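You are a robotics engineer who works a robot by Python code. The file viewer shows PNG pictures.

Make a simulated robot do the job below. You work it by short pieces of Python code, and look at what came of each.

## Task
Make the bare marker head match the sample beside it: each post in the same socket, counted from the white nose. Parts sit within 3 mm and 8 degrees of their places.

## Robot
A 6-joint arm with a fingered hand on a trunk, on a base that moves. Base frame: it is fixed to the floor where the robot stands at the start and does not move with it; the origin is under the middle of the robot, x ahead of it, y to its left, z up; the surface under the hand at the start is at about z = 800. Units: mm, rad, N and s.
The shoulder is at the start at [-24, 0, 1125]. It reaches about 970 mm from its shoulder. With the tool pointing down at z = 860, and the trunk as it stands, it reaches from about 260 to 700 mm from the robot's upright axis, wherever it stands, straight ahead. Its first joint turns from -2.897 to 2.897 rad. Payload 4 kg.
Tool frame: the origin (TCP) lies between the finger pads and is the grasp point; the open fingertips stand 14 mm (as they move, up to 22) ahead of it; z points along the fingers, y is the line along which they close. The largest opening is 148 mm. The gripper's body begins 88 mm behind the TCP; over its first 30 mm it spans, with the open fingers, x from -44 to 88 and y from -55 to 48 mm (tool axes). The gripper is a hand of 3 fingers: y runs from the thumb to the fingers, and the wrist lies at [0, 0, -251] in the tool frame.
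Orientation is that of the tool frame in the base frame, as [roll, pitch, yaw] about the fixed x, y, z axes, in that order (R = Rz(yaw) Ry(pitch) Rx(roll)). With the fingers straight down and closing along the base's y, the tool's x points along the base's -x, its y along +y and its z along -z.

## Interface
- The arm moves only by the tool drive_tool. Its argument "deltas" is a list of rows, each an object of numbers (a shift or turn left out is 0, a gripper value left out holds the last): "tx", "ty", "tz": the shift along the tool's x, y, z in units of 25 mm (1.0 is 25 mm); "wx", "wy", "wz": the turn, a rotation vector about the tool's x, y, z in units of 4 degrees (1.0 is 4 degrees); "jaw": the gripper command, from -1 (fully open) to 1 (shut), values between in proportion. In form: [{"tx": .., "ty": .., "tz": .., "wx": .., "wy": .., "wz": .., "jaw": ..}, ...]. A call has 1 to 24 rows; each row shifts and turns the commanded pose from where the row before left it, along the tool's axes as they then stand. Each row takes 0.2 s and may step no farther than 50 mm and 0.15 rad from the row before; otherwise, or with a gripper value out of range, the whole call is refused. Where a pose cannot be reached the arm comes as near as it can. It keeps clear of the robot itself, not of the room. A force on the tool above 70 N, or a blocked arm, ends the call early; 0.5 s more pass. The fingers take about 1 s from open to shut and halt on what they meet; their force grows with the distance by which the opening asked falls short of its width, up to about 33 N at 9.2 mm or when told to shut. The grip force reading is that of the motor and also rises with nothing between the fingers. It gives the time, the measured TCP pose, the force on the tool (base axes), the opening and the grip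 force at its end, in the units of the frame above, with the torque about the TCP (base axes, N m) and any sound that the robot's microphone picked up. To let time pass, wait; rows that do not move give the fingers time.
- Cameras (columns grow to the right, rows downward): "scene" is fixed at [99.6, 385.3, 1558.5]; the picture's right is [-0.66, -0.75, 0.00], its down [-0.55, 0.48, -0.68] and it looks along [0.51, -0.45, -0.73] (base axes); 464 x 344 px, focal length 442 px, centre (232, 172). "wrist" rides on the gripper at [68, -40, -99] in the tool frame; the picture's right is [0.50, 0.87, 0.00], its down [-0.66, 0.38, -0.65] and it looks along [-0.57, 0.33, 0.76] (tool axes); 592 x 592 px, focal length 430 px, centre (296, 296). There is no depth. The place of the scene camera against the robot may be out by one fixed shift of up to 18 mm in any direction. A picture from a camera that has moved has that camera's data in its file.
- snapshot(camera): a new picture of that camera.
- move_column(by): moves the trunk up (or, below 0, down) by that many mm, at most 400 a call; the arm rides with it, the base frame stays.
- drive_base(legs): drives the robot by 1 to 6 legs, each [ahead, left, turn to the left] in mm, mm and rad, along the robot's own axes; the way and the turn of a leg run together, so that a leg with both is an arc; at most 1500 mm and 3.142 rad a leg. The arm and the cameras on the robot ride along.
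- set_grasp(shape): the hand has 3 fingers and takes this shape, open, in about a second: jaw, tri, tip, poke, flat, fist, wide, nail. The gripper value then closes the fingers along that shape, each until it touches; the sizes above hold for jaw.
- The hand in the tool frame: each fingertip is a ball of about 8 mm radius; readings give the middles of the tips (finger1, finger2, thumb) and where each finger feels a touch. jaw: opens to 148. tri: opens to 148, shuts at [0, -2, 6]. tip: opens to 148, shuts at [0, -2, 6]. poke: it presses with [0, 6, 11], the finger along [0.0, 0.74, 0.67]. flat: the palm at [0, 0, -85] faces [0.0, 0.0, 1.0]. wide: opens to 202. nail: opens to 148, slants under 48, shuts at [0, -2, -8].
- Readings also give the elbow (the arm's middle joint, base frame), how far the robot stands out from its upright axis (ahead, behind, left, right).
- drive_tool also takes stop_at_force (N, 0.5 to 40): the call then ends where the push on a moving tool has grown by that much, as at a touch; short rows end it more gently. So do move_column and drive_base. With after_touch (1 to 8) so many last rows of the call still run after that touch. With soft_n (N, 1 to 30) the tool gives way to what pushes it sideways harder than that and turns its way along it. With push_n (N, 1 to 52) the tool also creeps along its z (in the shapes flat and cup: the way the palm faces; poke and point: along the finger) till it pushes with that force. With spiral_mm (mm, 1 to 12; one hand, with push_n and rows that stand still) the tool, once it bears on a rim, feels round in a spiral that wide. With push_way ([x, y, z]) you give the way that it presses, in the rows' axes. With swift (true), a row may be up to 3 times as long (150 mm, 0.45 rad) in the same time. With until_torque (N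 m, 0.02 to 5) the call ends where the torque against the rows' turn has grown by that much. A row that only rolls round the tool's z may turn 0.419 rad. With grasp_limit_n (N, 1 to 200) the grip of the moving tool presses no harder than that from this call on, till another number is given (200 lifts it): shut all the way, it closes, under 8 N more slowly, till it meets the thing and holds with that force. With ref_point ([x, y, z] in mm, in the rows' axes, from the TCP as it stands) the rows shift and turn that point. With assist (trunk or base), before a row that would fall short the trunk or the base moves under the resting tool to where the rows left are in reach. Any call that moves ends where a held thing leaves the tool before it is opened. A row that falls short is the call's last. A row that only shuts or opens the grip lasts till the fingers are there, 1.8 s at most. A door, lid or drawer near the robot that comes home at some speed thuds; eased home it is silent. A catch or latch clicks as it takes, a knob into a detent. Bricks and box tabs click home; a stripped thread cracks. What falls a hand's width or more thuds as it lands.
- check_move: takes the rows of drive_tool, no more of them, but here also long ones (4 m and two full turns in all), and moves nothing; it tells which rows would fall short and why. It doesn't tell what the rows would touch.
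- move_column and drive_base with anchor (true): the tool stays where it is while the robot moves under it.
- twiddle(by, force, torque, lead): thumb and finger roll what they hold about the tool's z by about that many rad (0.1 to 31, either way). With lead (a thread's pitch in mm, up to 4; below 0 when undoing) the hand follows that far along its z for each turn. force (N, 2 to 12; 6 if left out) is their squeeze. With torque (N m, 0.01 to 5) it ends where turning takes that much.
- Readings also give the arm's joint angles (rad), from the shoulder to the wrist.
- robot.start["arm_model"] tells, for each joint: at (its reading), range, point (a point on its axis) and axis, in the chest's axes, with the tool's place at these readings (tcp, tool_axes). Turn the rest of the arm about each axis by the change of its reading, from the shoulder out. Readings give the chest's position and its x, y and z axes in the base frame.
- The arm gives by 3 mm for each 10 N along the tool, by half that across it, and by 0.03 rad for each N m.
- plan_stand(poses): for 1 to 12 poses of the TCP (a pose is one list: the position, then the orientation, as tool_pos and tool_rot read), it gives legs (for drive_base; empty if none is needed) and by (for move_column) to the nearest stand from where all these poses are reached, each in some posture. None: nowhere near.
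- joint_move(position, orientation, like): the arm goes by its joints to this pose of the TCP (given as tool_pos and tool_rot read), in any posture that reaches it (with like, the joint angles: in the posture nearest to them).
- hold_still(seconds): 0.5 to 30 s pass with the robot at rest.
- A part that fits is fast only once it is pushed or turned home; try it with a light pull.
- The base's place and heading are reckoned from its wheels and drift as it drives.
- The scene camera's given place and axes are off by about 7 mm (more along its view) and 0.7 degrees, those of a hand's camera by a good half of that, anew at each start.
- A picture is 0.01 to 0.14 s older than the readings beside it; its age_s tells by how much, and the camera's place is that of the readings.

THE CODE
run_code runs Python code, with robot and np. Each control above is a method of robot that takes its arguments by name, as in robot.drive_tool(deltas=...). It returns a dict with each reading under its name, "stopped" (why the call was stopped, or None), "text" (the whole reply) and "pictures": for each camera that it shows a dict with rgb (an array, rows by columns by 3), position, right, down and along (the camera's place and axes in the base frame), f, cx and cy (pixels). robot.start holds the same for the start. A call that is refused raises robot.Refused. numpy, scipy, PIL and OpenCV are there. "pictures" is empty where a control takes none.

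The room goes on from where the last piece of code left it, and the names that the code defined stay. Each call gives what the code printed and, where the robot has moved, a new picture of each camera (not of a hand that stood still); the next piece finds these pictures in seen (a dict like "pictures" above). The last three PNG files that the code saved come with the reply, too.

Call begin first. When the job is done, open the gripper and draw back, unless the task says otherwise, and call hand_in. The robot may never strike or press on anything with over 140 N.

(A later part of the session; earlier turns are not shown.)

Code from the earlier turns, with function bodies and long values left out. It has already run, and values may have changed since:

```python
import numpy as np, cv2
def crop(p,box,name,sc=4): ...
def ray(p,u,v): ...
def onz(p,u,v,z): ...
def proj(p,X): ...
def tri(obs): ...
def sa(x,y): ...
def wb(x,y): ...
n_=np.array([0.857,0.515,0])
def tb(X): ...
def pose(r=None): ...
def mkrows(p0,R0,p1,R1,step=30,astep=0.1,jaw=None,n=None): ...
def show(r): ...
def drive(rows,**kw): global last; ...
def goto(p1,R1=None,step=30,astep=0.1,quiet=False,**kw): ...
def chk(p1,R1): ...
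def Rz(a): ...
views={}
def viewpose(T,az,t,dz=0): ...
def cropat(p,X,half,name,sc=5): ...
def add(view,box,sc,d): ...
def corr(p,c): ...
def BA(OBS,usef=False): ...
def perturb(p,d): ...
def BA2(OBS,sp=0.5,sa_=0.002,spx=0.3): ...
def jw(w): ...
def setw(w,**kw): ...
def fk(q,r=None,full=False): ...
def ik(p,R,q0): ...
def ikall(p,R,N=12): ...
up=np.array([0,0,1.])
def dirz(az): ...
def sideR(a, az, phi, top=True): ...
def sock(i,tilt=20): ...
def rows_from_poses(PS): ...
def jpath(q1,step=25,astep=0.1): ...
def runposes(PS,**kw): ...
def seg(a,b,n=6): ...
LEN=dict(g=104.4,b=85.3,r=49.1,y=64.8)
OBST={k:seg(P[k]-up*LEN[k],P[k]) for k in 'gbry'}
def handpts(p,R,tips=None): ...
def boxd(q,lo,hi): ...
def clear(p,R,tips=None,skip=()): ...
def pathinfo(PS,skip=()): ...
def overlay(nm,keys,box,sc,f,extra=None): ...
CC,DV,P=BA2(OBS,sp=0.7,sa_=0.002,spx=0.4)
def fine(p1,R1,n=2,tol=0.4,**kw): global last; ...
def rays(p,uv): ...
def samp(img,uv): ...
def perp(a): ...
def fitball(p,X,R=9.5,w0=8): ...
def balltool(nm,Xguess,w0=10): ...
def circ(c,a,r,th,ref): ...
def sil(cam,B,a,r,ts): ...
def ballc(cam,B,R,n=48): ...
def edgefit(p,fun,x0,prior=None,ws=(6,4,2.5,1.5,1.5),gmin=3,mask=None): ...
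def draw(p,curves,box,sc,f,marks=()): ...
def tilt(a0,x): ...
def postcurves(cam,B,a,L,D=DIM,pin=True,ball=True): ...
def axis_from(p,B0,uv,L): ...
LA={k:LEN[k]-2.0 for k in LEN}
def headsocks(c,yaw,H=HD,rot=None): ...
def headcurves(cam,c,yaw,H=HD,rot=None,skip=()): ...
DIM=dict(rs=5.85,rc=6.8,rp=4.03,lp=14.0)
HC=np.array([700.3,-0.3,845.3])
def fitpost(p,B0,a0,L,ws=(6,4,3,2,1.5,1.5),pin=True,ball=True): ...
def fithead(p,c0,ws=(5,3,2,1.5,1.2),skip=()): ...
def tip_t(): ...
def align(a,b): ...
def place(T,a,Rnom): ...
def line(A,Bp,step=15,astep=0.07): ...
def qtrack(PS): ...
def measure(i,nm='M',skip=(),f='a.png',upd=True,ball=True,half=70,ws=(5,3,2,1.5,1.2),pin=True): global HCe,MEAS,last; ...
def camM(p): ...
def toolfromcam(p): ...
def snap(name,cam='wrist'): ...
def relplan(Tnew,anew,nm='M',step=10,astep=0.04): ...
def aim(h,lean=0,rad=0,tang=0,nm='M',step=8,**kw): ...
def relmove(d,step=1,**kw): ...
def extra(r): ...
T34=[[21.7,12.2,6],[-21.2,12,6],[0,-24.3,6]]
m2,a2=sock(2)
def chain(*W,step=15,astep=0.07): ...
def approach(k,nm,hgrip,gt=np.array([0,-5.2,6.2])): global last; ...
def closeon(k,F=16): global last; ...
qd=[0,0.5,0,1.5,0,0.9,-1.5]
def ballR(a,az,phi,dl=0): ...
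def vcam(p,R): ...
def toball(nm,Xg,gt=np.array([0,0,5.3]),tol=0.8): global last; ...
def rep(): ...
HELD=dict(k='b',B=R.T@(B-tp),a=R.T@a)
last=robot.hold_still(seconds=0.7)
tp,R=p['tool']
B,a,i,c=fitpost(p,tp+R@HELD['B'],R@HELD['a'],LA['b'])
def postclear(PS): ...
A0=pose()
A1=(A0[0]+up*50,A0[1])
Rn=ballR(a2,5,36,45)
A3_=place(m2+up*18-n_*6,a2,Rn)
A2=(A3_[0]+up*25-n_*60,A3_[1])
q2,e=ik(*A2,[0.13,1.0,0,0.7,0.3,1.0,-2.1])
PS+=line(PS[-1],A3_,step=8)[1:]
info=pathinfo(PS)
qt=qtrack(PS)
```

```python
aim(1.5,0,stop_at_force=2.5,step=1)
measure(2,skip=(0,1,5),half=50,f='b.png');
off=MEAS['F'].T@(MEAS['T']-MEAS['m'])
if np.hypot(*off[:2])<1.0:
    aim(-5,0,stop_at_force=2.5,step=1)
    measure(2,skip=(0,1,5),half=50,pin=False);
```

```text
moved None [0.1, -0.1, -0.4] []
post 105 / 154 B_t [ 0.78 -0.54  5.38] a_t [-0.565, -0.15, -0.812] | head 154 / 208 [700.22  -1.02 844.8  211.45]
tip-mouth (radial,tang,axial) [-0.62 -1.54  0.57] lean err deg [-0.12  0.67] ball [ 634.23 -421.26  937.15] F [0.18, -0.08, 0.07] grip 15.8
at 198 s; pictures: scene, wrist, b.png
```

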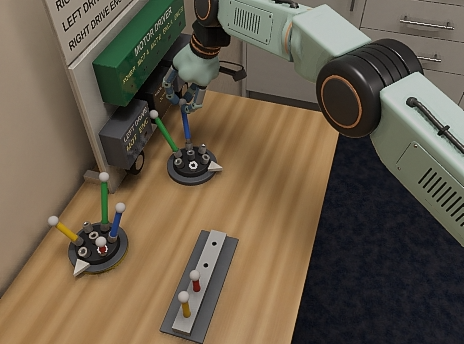

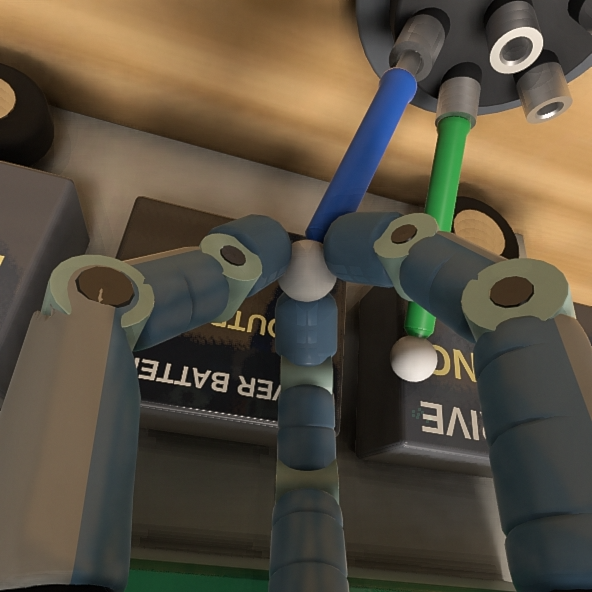

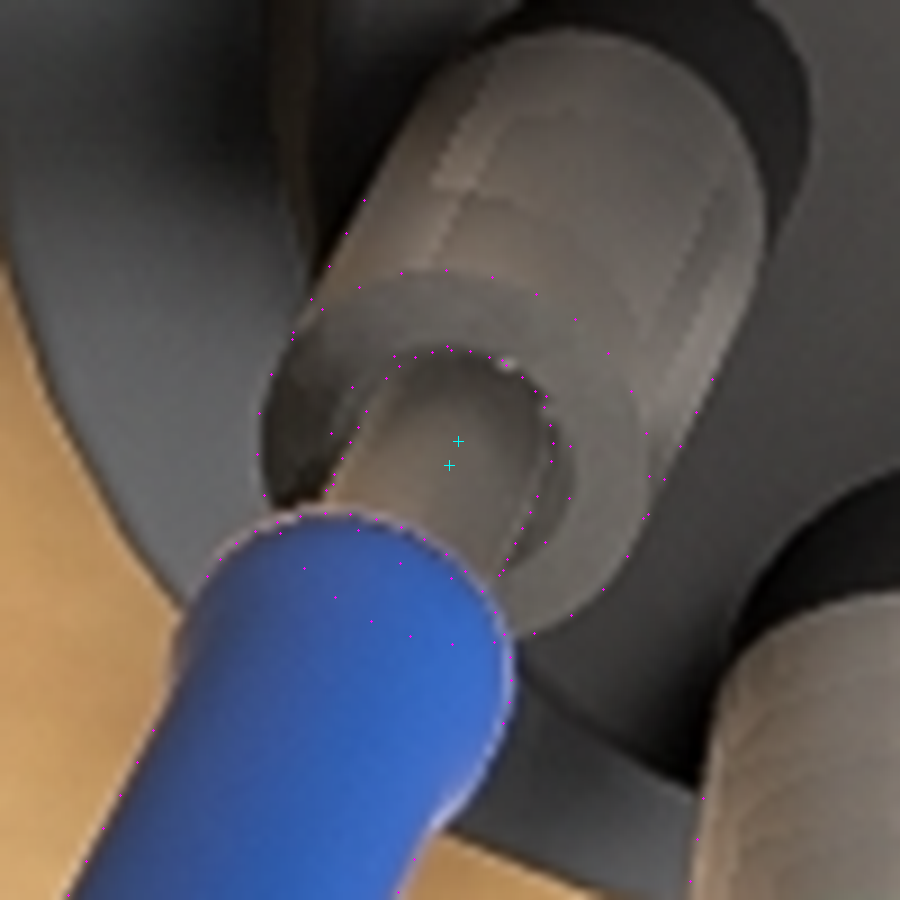

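```python
ax=MEAS['ax']
r=relmove(-ax*6,step=0.75,stop_at_force=2.5);print(r['stopped'],r['wrist_force'])
measure(2,skip=(0,1,5),half=50,pin=False);
```

```text
None [-0.7, -0.4, -0.5]
post 98 / 128 B_t [ 0.8  -0.53  5.35] a_t [-0.564, -0.155, -0.811] | head 152 / 208 [699.95   0.11 845.22 211.39]
tip-mouth (radial,tang,axial) [-0.26 -1.69 -5.51] lean err deg [0.31 0.44] ball [ 633.57 -419.55  931.47] F [0.11, -0.02, -0.35] grip 15.8
at 200 s; pictures: scene, wrist, a.png
```

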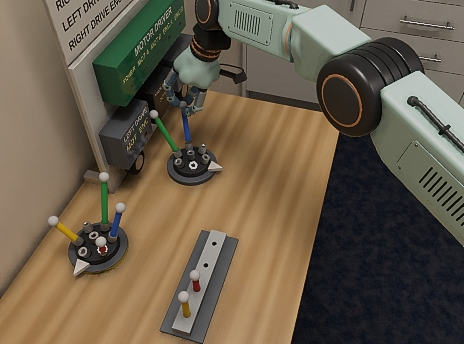

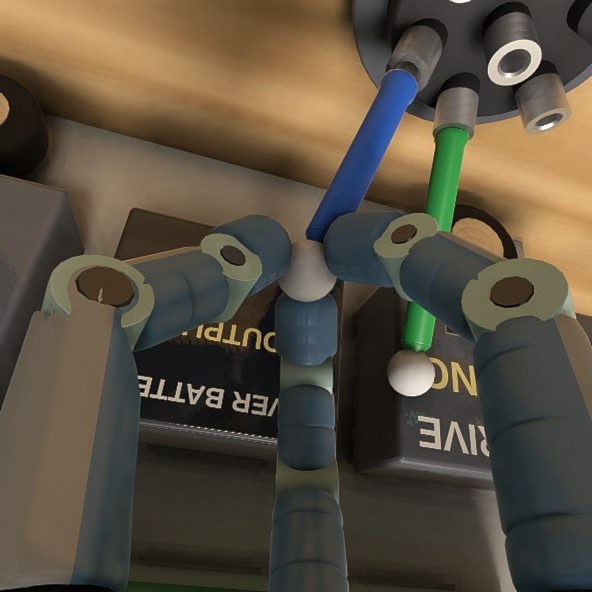

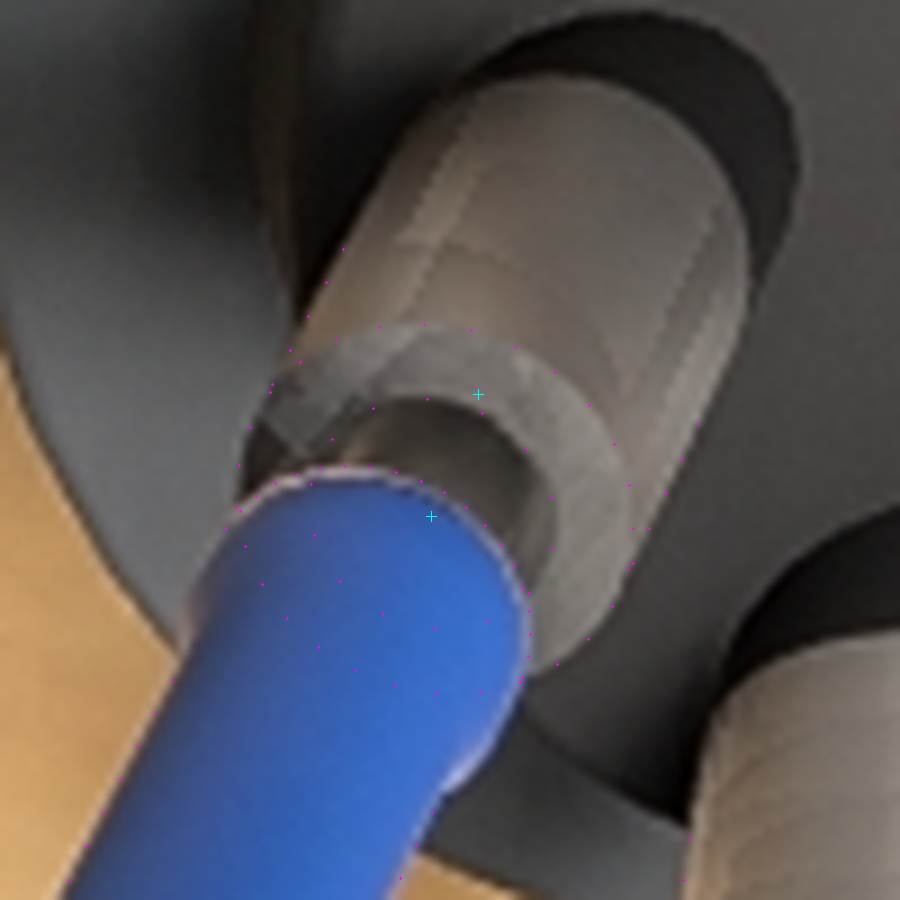

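```python
def seat(ax,Fmax=4.5,first=4,n=12):
    global last
    r=relmove(-ax*first,step=0.75,stop_at_force=3)
    for i in range(n):
        last=robot.hold_still(seconds=0.5);F=np.array(last['mean force']);print(MEAS['F'].T@F,last['tool_pos'],last['grip_width'])
        if F@ax>Fmax or np.linalg.norm(F)>7:break
        r=relmove(-ax*1.0,step=0.5,stop_at_force=6)
        if extra(r):print(extra(r))
seat(ax)
measure(2,skip=(0,1,5),half=50,pin=False);rep()
```

```text
[ 0.17  0.21 -0.63] [757.9, -31.5, 934.2] 16.0
[ 0.05  0.23 -0.39] [756.3, -31.3, 933.2] 16.0
[ 0.31 -0.18 -0.21] [757.4, -31.9, 931.5] 16.0
[-0.36 -0.12 -0.18] [757.4, -31.9, 931.5] 15.9
[-0.19 -0.06  0.11] [757.5, -31.4, 931.6] 15.9
[0.75 0.03 3.19] [755.3, -31.3, 931.5] 16.0
[ 0.3  -0.36  4.36] [755.5, -31.7, 931.2] 16.0
[ 0.77 -0.74  5.75] [755.2, -31.7, 931.1] 16.1
post 92 / 128 B_t [ 0.58 -0.76  4.79] a_t [-0.554, -0.157, -0.817] | head 153 / 208 [699.79  -0.46 844.89 211.54]
tip-mouth (radial,tang,axial) [ -0.5   -0.83 -12.35] lean err deg [-0.4  -0.18] ball [ 631.18 -416.83  925.2 ] F [2.11, -1.5, 4.96] grip 16.1
{'mean force': [2.11, -1.5, 4.96], 'grip_width': 16.1, 'grip_force': 16.1, 'fingertips': [[12.2, 6.5, 5.0], [-13.0, 7.4, 5.0], [0.8, -14.5, 4.9]], 'touch': [[8.2, 5.6, 6.0], [-9.3, 5.4, 6.1], [-0.4, -9.4, 4.7]]}
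at 211 s; pictures: scene, wrist, a.png
```

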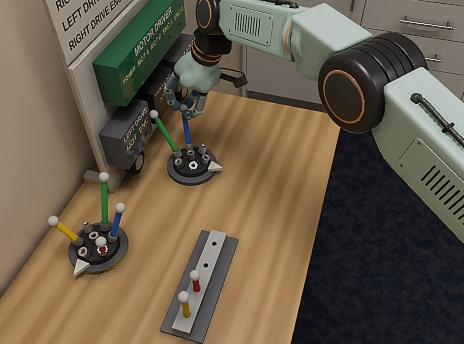

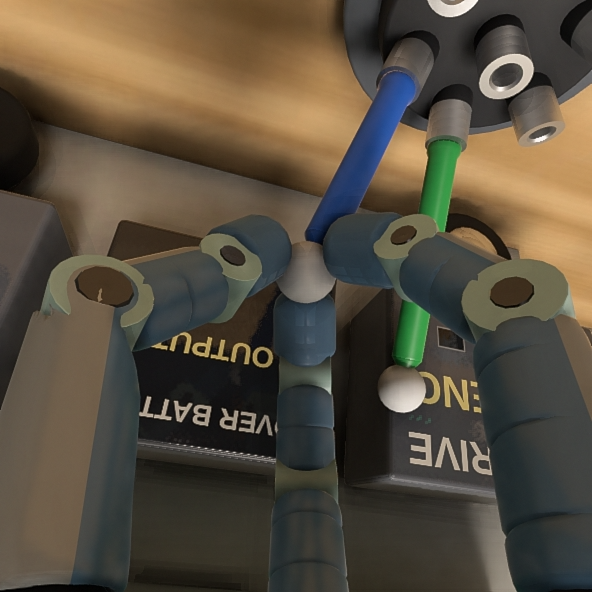

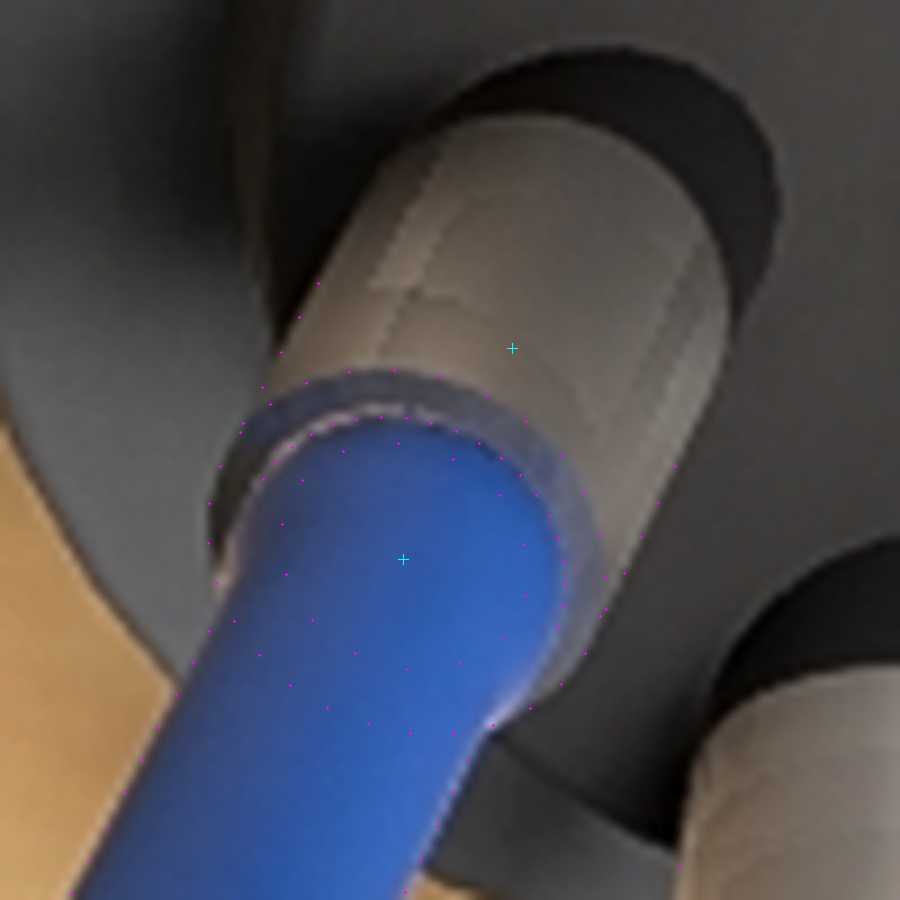

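```python
def release(ax,back=45):
    global last
    relmove(ax*2.0,step=0.7)
    setw(22);setw(33);last=robot.hold_still(seconds=0.5);rep()
    R=pose()[1];r=relmove(-R[:,2]*back,step=4,stop_at_force=3);print(r['stopped'],r['wrist_force'])
    last=robot.hold_still(seconds=0.5);snap('Rel')
p0,R0=pose();print(clear(p0,R0,T34),clear(p0-R0[:,2]*45,R0,T34))
release(ax)
print(tb(balltool('Rel',m2+sock(2,22)[1]*85.3)[0]),tb(m2+a2*85.3))
OBST['Bb']=seg(m2,m2+sock(2,22.5)[1]*85.3,10)
```

```text
{'board': np.float64(13.572575785075724), 'z': np.float64(909.920811036106), 'posts': (np.float64(29.88912038514644), 'Bg')} {'board': np.float64(26.998294515941893), 'z': np.float64(951.6989940599408), 'posts': (np.float64(52.432681645694004), 'Bg')}
{'mean force': [-0.13, -0.32, -0.28], 'grip_width': 35.3, 'grip_force': 0.1, 'fingertips': [[21.3, 11.9, 6.1], [-20.3, 11.7, 6.2], [0.1, -24.9, 5.0]], 'touch': None}
None [-0.1, -0.3, 0.1]
[ 636.31 -422.76  924.08] [ 633.32 -417.6   925.46]
at 217 s; pictures: scene, wrist
```

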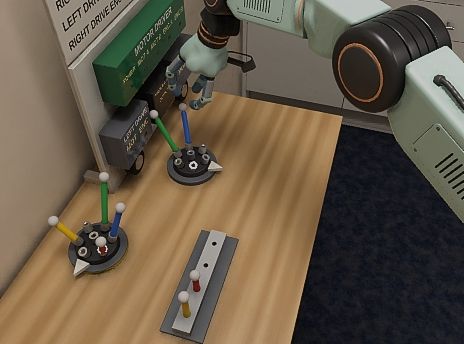

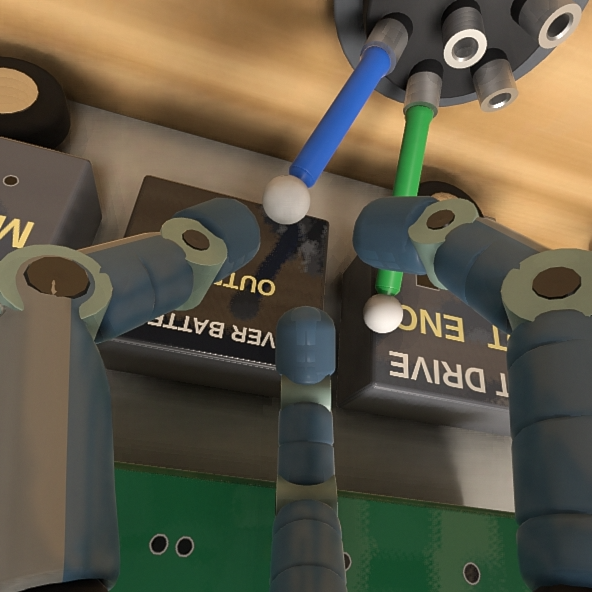

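```python
m1,a1=sock(1);m5,a5=sock(5)
for k,(m,a) in (('r',(m1,a1)),('y',(m5,a5))):
  for phi in(15,25):
    for az in(-10,10,30,50):
        R=ballR(a,az,phi,0);p=m+a*LEN[k]-R[:,2]*5.3;p2=p+a*20
        c=clear(p,R,T34);c2=clear(p2,R,T34);q,e=ik(p2,R,qd);cam=vcam(p+a*14,R)
        print(k,phi,az,round(min(c['board'],c2['board'])),round(c['posts'][0]),c['posts'][1],round(c2['posts'][0]),q,round(e),proj(cam,m).round(),proj(cam,HC).round())
for k in 'ry':
  for az in(-15,0,31,60):
    R=ballR(up,az,22,0);p=P[k]-R[:,2]*5.3;c=clear(p,R,T34,skip=(k,));print('rack',k,az,round(c['z']),c['posts'],ik(p,R,[-.4,.4,0,2,-.3,.4,-1.]))
```

```text
r 15 -10 81 25 Bb 30 [ 0.2   0.96  0.    0.94  0.45  0.97 -1.27] 0 [305. 143.] [392. 109.]
r 15 10 75 18 Bb 23 [ 0.23  0.99  0.    0.9   0.55  1.02 -1.66] 0 [305. 143.] [387. 134.]
r 15 30 73 15 Bb 21 [ 0.26  1.05  0.    0.8   0.61  1.13 -2.01] 0 [305. 143.] [375. 156.]
r 15 50 74 18 Bb 24 [ 0.27  1.15  0.    0.6   0.63  1.29 -2.32] 0 [305. 143.] [356. 173.]
r 25 -10 87 28 Bb 32 [ 0.2   0.84  0.    1.22  0.6   0.65 -1.43] 0 [306. 119.] [399.  79.]
r 25 10 83 22 Bb 27 [ 0.25  0.88  0.    1.18  0.79  0.76 -1.91] 0 [306. 119.] [394. 105.]
r 25 30 81 20 Bb 25 [ 0.29  0.96  0.    1.05  0.86  0.94 -2.26] 0 [306. 119.] [380. 126.]
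r 25 50 83 23 Bb 28 [ 0.32  1.09  0.    0.82  0.85  1.18 -2.52] 0 [306. 119.] [359. 143.]
y 15 -10 86 53 head 72 [-0.15  0.62  0.    1.68 -1.08  0.33  0.21] 0 [305. 119.] [280. 163.]
y 15 10 79 51 head 71 [-0.11  0.61  0.    1.7  -0.84  0.23 -0.4 ] 0 [305. 119.] [257. 152.]
y 15 30 76 51 head 71 [-0.07  0.61  0.    1.67 -0.29  0.22 -1.31] 0 [305. 119.] [239. 136.]
y 15 50 78 52 head 71 [-0.04  0.62  0.    1.62  0.07  0.3  -2.01] 0 [305. 119.] [227. 114.]
y 25 -10 91 51 head 70 [-0.17  0.61  0.    1.82 -1.96  0.36  1.1 ] 0 [306.  88.] [279. 128.]
y 25 10 87 50 head 69 [-0.09  0.59  0.    1.84  0.71 -0.19 -1.96] 0 [306.  88.] [255. 117.]
y 25 30 85 49 head 69 [-0.02  0.59  0.    1.8  -0.91 -0.08 -0.72] 0 [306.  88.] [235. 101.]
y 25 50 86 50 head 69 [ 0.03  0.61  0.    1.71  1.03  0.23 -3.  ] 0 [306.  88.] [222.  79.]
rack r -15 857 (np.float64(-14.258737992263045), 'y') (array([-0.52,  0.51,  0.  ,  2.09, -1.18,  0.36,  0.83]), np.float64(3.321668089138148e-12))
rack r 0 857 (np.float64(-13.808730342903996), 'y') (array([-0.47,  0.48,  0.  ,  2.14, -1.37,  0.23,  0.73]), np.float64(2.7169855763164463e-13))
rack r 31 857 (np.float64(8.7419188063047), 'y') (array([-0.35,  0.47,  0.  ,  2.16,  1.34,  0.03, -2.59]), np.float64(2.7886481608122014e-13))
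rack r 60 857 (np.float64(25.223124626624212), 'y') (array([-0.25,  0.5 ,  0.  ,  2.09,  1.  ,  0.29, -2.8 ]), np.float64(4.1206963846764185e-13))
rack y -15 873 (np.float64(24.66743530031848), 'r') (array([-0.64,  0.48,  0.  ,  2.09, -1.08,  0.43,  0.83]), np.float64(2.908000671885597e-13))
rack y 0 873 (np.float64(25.5350469497817), 'r') (array([-0.6 ,  0.45,  0.  ,  2.15, -1.23,  0.3 ,  0.7 ]), np.float64(1.1462621869737714e-12))
rack y 31 873 (np.float64(14.069684801024493), 'r') (array([-0.48,  0.42,  0.  ,  2.19, -0.89,  0.04, -0.24]), np.float64(1.5576443982008715e-13))
rack y 60 873 (np.float64(6.036215965107317), 'r') (array([-0.37,  0.44,  0.  ,  2.13,  0.95,  0.24, -2.65]), np.float64(2.3720812162594304e-13))
at 217 s; pictures: none, as the robot has not moved
```

```python
Ry=ballR(up,-15,15,0);py=P['y']-Ry[:,2]*5.3
A0=pose();PS=chain(A0,(A0[0]+up*30-n_*50,A0[1]));print(pathinfo(PS),qtrack(PS));runposes(PS)
q1,e=ik(py-Ry[:,2]*30+up*70,Ry,[-.6,.3,0,2,-.8,.5,.5]);print(q1,e)
PS=jpath(q1,step=25,astep=0.09);PS+=line(PS[-1],(py-Ry[:,2]*28,Ry),step=12)[1:]
info=pathinfo(PS);qt=qtrack(PS);print(info,qt)
assert info['board']>12 and qt['err']<1 and qt['maxstep']<0.25 and info['posts'][0]>8
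runposes(PS);last=robot.hold_still(seconds=0.5);snap('Y1');print(balltool('Y1',P['y']),P['y'])
```

```text
{'n': 5, 'board': 27, 'z': 952, 'posts': (np.float64(33.00410773503188), 'Bb')} {'err': np.float64(0.0), 'maxstep': np.float64(0.09), 'end': array([ 0.18,  0.78,  0.  ,  1.02,  0.34,  0.95, -2.23])}
{'stopped': None, 'clock': 218.6, 'tool_pos': [697.8, -68.9, 1000.8], 'tool_rot': [3.04, 0.37, -2.843], 'wrist_force': [-0.1, -0.6, 0.3], 'wrist_torque': [0.0, 0.02, 0.02], 'grip_width': 35.3, 'grip_force': 0.0}
[0.188, 0.778, 0.0, 1.037, 0.358, 0.941, -2.248]
[-0.62  0.28  0.    2.   -0.47  0.64  0.19] 1.9351216792699764e-13
{'n': 27, 'board': 62, 'z': 902, 'posts': (np.float64(15.608634384859194), 'y')} {'err': np.float64(0.0), 'maxstep': np.float64(0.12), 'end': array([-0.61,  0.42,  0.  ,  2.04, -0.62,  0.48,  0.35])}
{'stopped': None, 'clock': 224.5, 'tool_pos': [404.4, 233.9, 921.6], 'tool_rot': [3.011, 0.223, 2.344], 'wrist_force': [-0.6, -0.3, 0.6], 'wrist_torque': [-0.01, -0.01, 0.01], 'grip_width': 35.3, 'grip_force': 0.0}
[-0.611, 0.415, 0.0, 2.028, -0.6, 0.492, 0.332]
(array([412.34, 229.83, 887.58]), array([-0.98, -1.44, 34.66]), np.int64(87)) [411.88 229.46 887.57]
at 225 s; pictures: scene, wrist
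```

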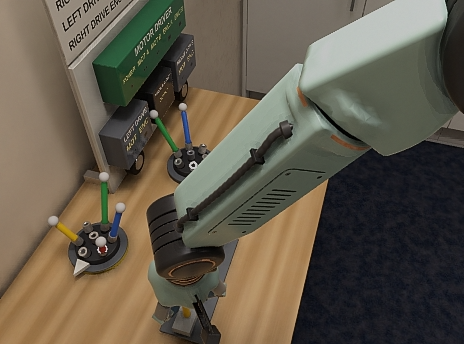

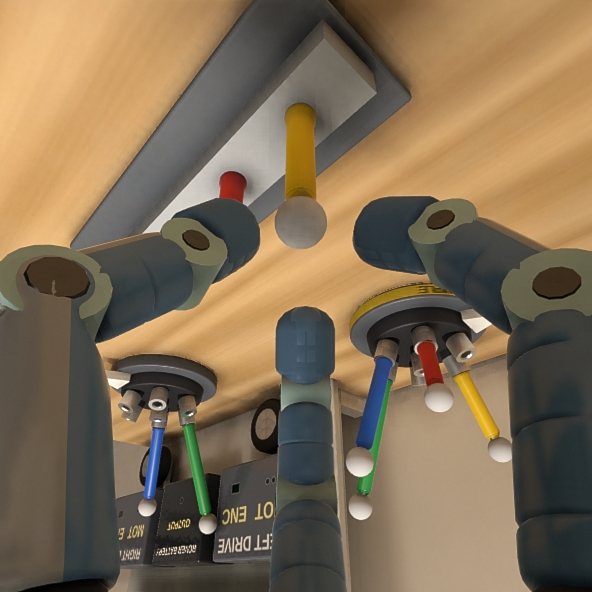

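```python
def callen(v,k):
    p=corr(views[v],CC);B0=balltool(v,P[k],w0=6)[0]
    fun=lambda x:postcurves(p['position'],x[:3],tilt(up,x[3:5]),x[5],DIM,pin=False)
    x,i=edgefit(p,fun,np.r_[B0,0,0,LA[k]],prior=lambda x:np.r_[x[3:5]/0.002,(x[5]-LA[k])/3],ws=(4,3,2,1.5,1.5));print(v,k,x,i['inl'],i['sd'][5]);return x[5]
for v,k in[('Y1','y'),('Bl1','y'),('Bl1','r'),('Bl2','r'),('G3','r'),('Bl1','b'),('A2','b')][:6]:
    try:callen(v,k)
    except Exception as e:print(e)
Xy=toball('Y1',P['y'])
setw(27);drive([dict(jaw=1)],grasp_limit_n=6);last=robot.hold_still(seconds=0.7);rep()
```

```text
Y1 y [412.29 229.84 887.66   0.     0.    63.71] 107 0.25911118580322273
Bl1 y [413.16 227.81 889.24  -0.     0.    63.25] 97 0.17989918375377054
Bl1 r [439.78 186.5  872.95   0.    -0.    47.07] 109 0.22042917952337973
Bl2 r [439.65 188.11 872.93  -0.     0.    47.61] 99 0.19457708249350497
G3 r [438.03 186.2  871.17  -0.     0.    47.66] 124 0.1376680983135099
Bl1 b [466.2  144.57 908.66   0.     0.    83.39] 120 0.24703185573934752
ball in tool [-0.98 -1.44 34.66] 87
ball in tool [0.54 0.68 5.43] 85
ball in tool [ 0.49 -0.31  5.3 ] 88
ball in tool [ 0.49 -0.31  5.3 ] 88 [412.05 230.56 887.5 ]
{'mean force': [0.2, -0.44, -0.04], 'grip_width': 15.1, 'grip_force': 6.2, 'fingertips': [[13.5, 7.9, 4.8], [-13.8, 7.2, 5.7], [0.2, -14.4, 6.3]], 'touch': [[8.8, 4.9, 5.3], [-7.4, 5.0, 6.0], [0.1, -8.6, 6.4]]}
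at 232 s; pictures: scene, wrist
```

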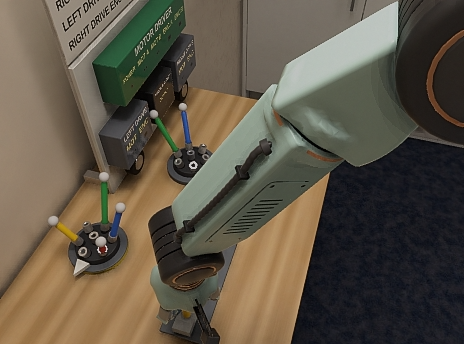

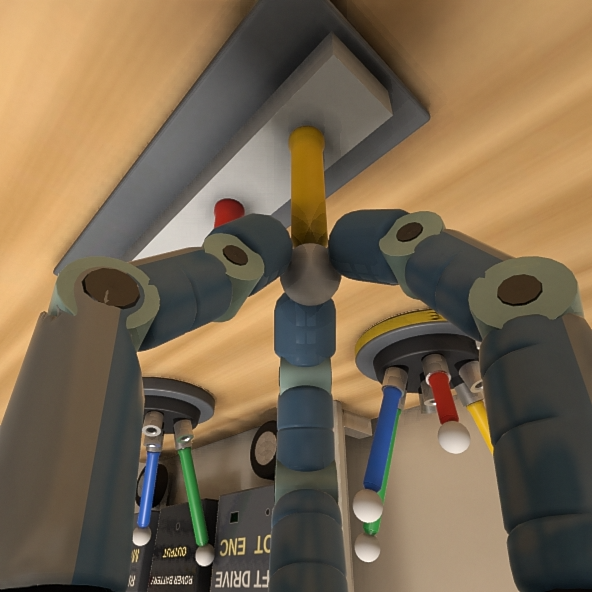

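```python
LA.update(y=63.5,r=47.5,b=83.5)
def pull(k,X,F=20):
    global last,HELD
    drive([dict(jaw=1),{},{}],grasp_limit_n=F);last=robot.hold_still(seconds=0.7);rep()
    snap('A3');p=corr(views['A3'],CC);tp,R=p['tool']
    B,a,i,c=fitpost(p,X,up,LA[k],pin=False,ws=(4,3,2,1.5));print(R.T@(B-tp),a,i['inl'])
    HELD=dict(k=k,B=R.T@(B-tp),a=R.T@a)
    r=relmove(up*32,step=3,stop_at_force=4);print(r['stopped'],r['wrist_force'])
    last=robot.hold_still(seconds=0.7);rep()
    snap('A5');p=corr(views['A5'],CC);tp,R=p['tool']
    B,a,i,c=fitpost(p,tp+R@HELD['B'],R@HELD['a'],LA[k]);print(R.T@(B-tp),R.T@a,HELD['a'],i['inl'])
    HELD.update(B=R.T@(B-tp),a=R.T@a);OBST.pop(k,None)
    draw(p,c,(210,80,410,320),4,'a.png')
pull('y',Xy)
```

```text
{'mean force': [0.1, 0.17, -0.44], 'grip_width': 15.7, 'grip_force': 19.8, 'fingertips': [[12.9, 7.8, 4.7], [-12.7, 7.2, 5.7], [0.3, -13.6, 4.7]], 'touch': [[9.2, 5.9, 4.6], [-9.6, 5.7, 5.0], [0.4, -8.1, 5.2]]}
[1.01 0.9  3.02] [0.01 0.01 1.  ] 95
None [-0.2, -0.1, -0.4]
{'mean force': [0.23, 0.17, 0.0], 'grip_width': 15.7, 'grip_force': 19.8, 'fingertips': [[12.9, 7.8, 4.7], [-12.7, 7.2, 5.7], [0.3, -13.6, 4.7]], 'touch': [[8.9, 5.6, 4.3], [-9.6, 4.5, 5.2], [0.0, -7.5, 5.1]]}
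[1.05 0.91 3.02] [-0.22  0.15 -0.96] [-0.22  0.14 -0.97] 117
at 237 s; pictures: scene, wrist, a.png
```

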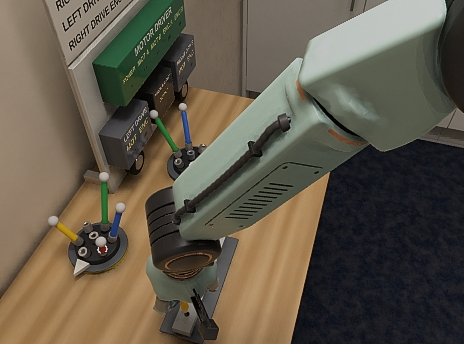

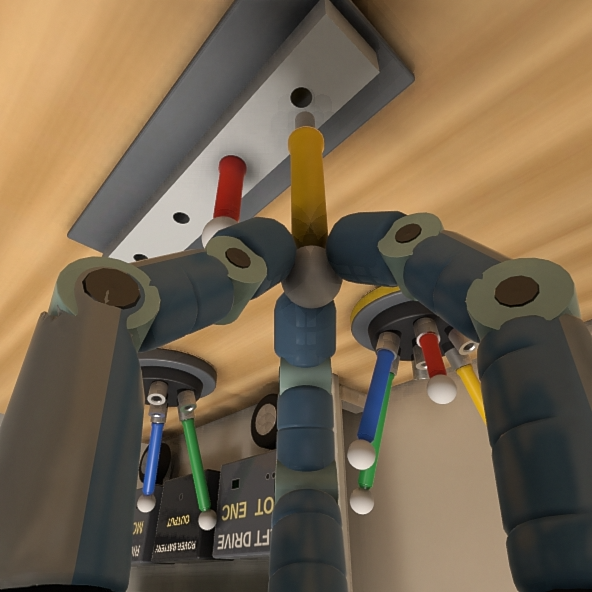

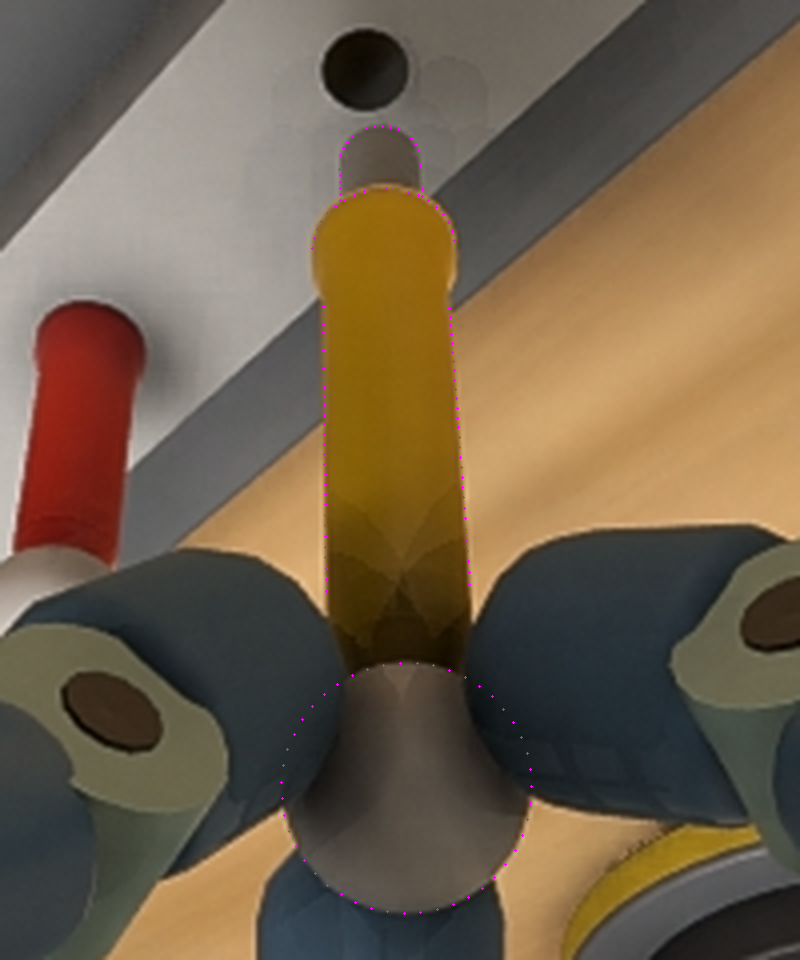

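```python
def carry(m,a,Rn,qg):
    A0=pose();drive(rows_from_poses(chain(A0,(A0[0]+up*55,A0[1]))))
    A3_=place(m+up*6+a*12,a,Rn);A2=(A3_[0]+up*25-n_*35,A3_[1])
    q2,e=ik(*A2,qg);print(q2,e)
    PS=jpath(q2,step=18,astep=0.07);PS+=line(PS[-1],A3_,step=8)[1:]
    info=pathinfo(PS);qt=qtrack(PS);pc=postclear(PS);print(info,qt,pc,min((p+R@tip_t())[2] for p,R in PS))
    assert info['board']>12 and qt['err']<1 and qt['maxstep']<0.25 and pc[0]>2 and info['posts'][0]>10
    runposes(PS);rep()
carry(m5,a5,ballR(a5,-20,15,0),[-0.17,0.6,0,1.68,-1.1,0.4,0.4])
measure(5,skip=(2,3),half=80);
```

```text
[-0.14  0.5   0.    1.8  -1.1   0.35  0.41] 2.3658673285228124e-13
{'n': 25, 'board': 100, 'z': 921, 'posts': (np.float64(79.14015659297044), 'r')} {'err': np.float64(0.0), 'maxstep': np.float64(0.04), 'end': array([-0.17,  0.61,  0.  ,  1.68, -1.08,  0.38,  0.4 ])} (np.float64(4.817984083822168), 'head') 862.5778008711142
{'stopped': None, 'clock': 243.6, 'tool_pos': [638.6, 31.1, 939.0], 'tool_rot': [2.836, 0.543, 2.2], 'wrist_force': [-0.1, -0.3, -0.4], 'wrist_torque': [0.01, 0.0, 0.03], 'grip_width': 15.8, 'grip_force': 20.4}
[-0.166, 0.606, 0.0, 1.682, -1.093, 0.374, 0.415]
{'mean force': None, 'grip_width': 15.8, 'grip_force': 20.4, 'fingertips': [[12.9, 7.8, 4.7], [-12.7, 7.2, 5.7], [0.3, -13.6, 4.7]], 'touch': [[9.4, 6.5, 4.7], [-8.4, 4.8, 4.8], [0.1, -7.4, 4.8]]}
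post 120 / 154 B_t [1.17 0.91 2.79] a_t [-0.217, 0.146, -0.965] | head 201 / 260 [699.74  -1.19 845.23 211.38]
tip-mouth (radial,tang,axial) [-0.7   0.73 17.65] lean err deg [0.35 0.07] ball [ 563.52 -302.46  934.76] F [0.1, -0.15, -0.25] grip 15.8
at 244 s; pictures: scene, wrist, a.png
```

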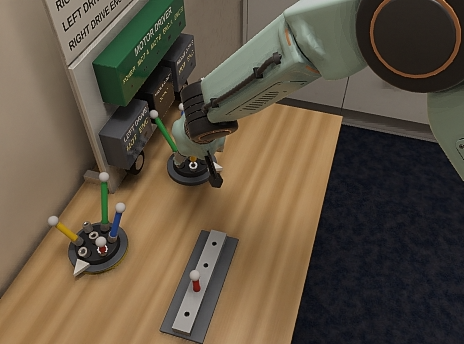

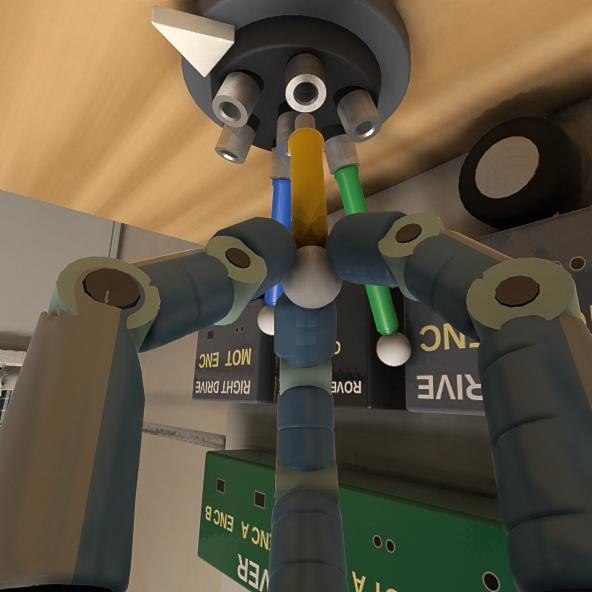

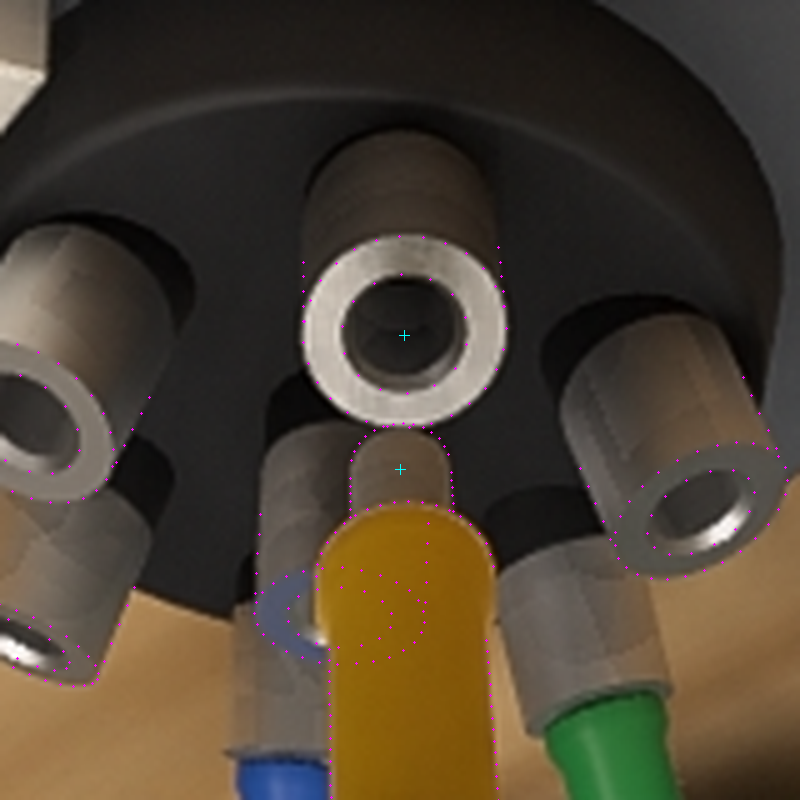

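```python
aim(3.5,0,stop_at_force=2.5,step=3)
measure(5,skip=(2,3,6),half=50,f='b.png');
off=MEAS['F'].T@(MEAS['T']-MEAS['m'])
if np.hypot(*off[:2])<1.3:
    aim(-5,0,rad=off[0]*0.4,tang=off[1]*0.4,stop_at_force=2.5,step=1)
    measure(5,skip=(2,3,6),half=50,pin=False);
```

```text
moved None [0.2, 0.0, -0.5] []
post 105 / 154 B_t [1.23 0.95 2.73] a_t [-0.212, 0.144, -0.967] | head 177 / 208 [701.34  -0.08 845.35 211.43]
tip-mouth (radial,tang,axial) [-1.12  0.79  2.63] lean err deg [-0.01 -0.15] ball [ 568.65 -307.34  921.04] F [-0.08, 0.16, 0.16] grip 15.8
at 246 s; pictures: scene, wrist, b.png
```

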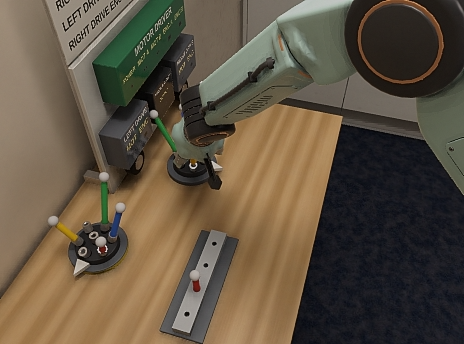

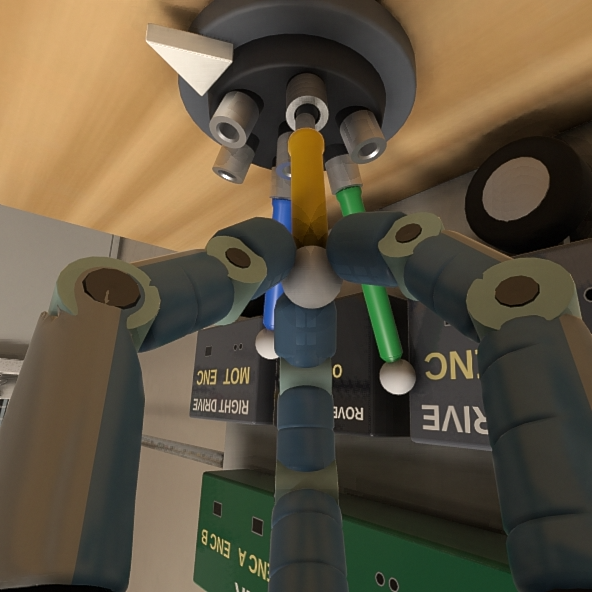

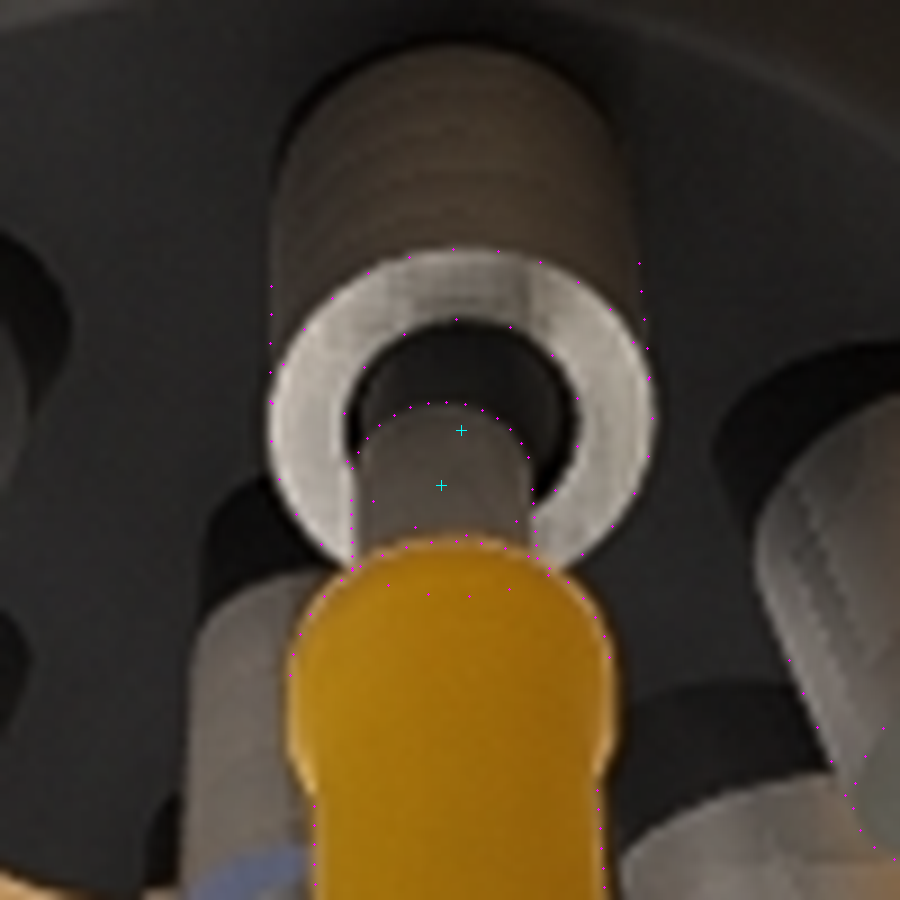

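```python
aim(2.6,0,rad=0.6,tang=0.1,stop_at_force=2.5,step=1)
measure(5,skip=(2,3,6),half=50,f='b.png');
off=MEAS['F'].T@(MEAS['T']-MEAS['m']);ax=MEAS['ax']
if np.hypot(off[0]-0.6,off[1])<1.1:
    r=relmove(-ax*8,step=0.75,stop_at_force=2.5);print(r['stopped'],r['wrist_force'])
    measure(5,skip=(2,3,6),half=50,pin=False);
```

```text
moved None [0.4, 0.6, 0.3] []
post 103 / 154 B_t [1.25 0.9  2.7 ] a_t [-0.211, 0.143, -0.967] | head 173 / 208 [701.19   0.27 845.63 211.4 ]
tip-mouth (radial,tang,axial) [0.75 0.44 1.55] lean err deg [ 0.09 -0.13] ball [ 568.17 -305.39  919.52] F [0.05, -0.03, -0.13] grip 15.8
None [0.5, 0.6, 1.5]
post 89 / 128 B_t [1.22 0.85 2.77] a_t [-0.212, 0.149, -0.966] | head 172 / 208 [699.67   0.25 844.86 211.45]
tip-mouth (radial,tang,axial) [ 1.53 -0.1  -4.83] lean err deg [ 0.03 -0.1 ] ball [ 568.11 -305.82  912.65] F [0.41, 0.04, -0.33] grip 15.4
at 250 s; pictures: scene, wrist, b.png, a.png
```

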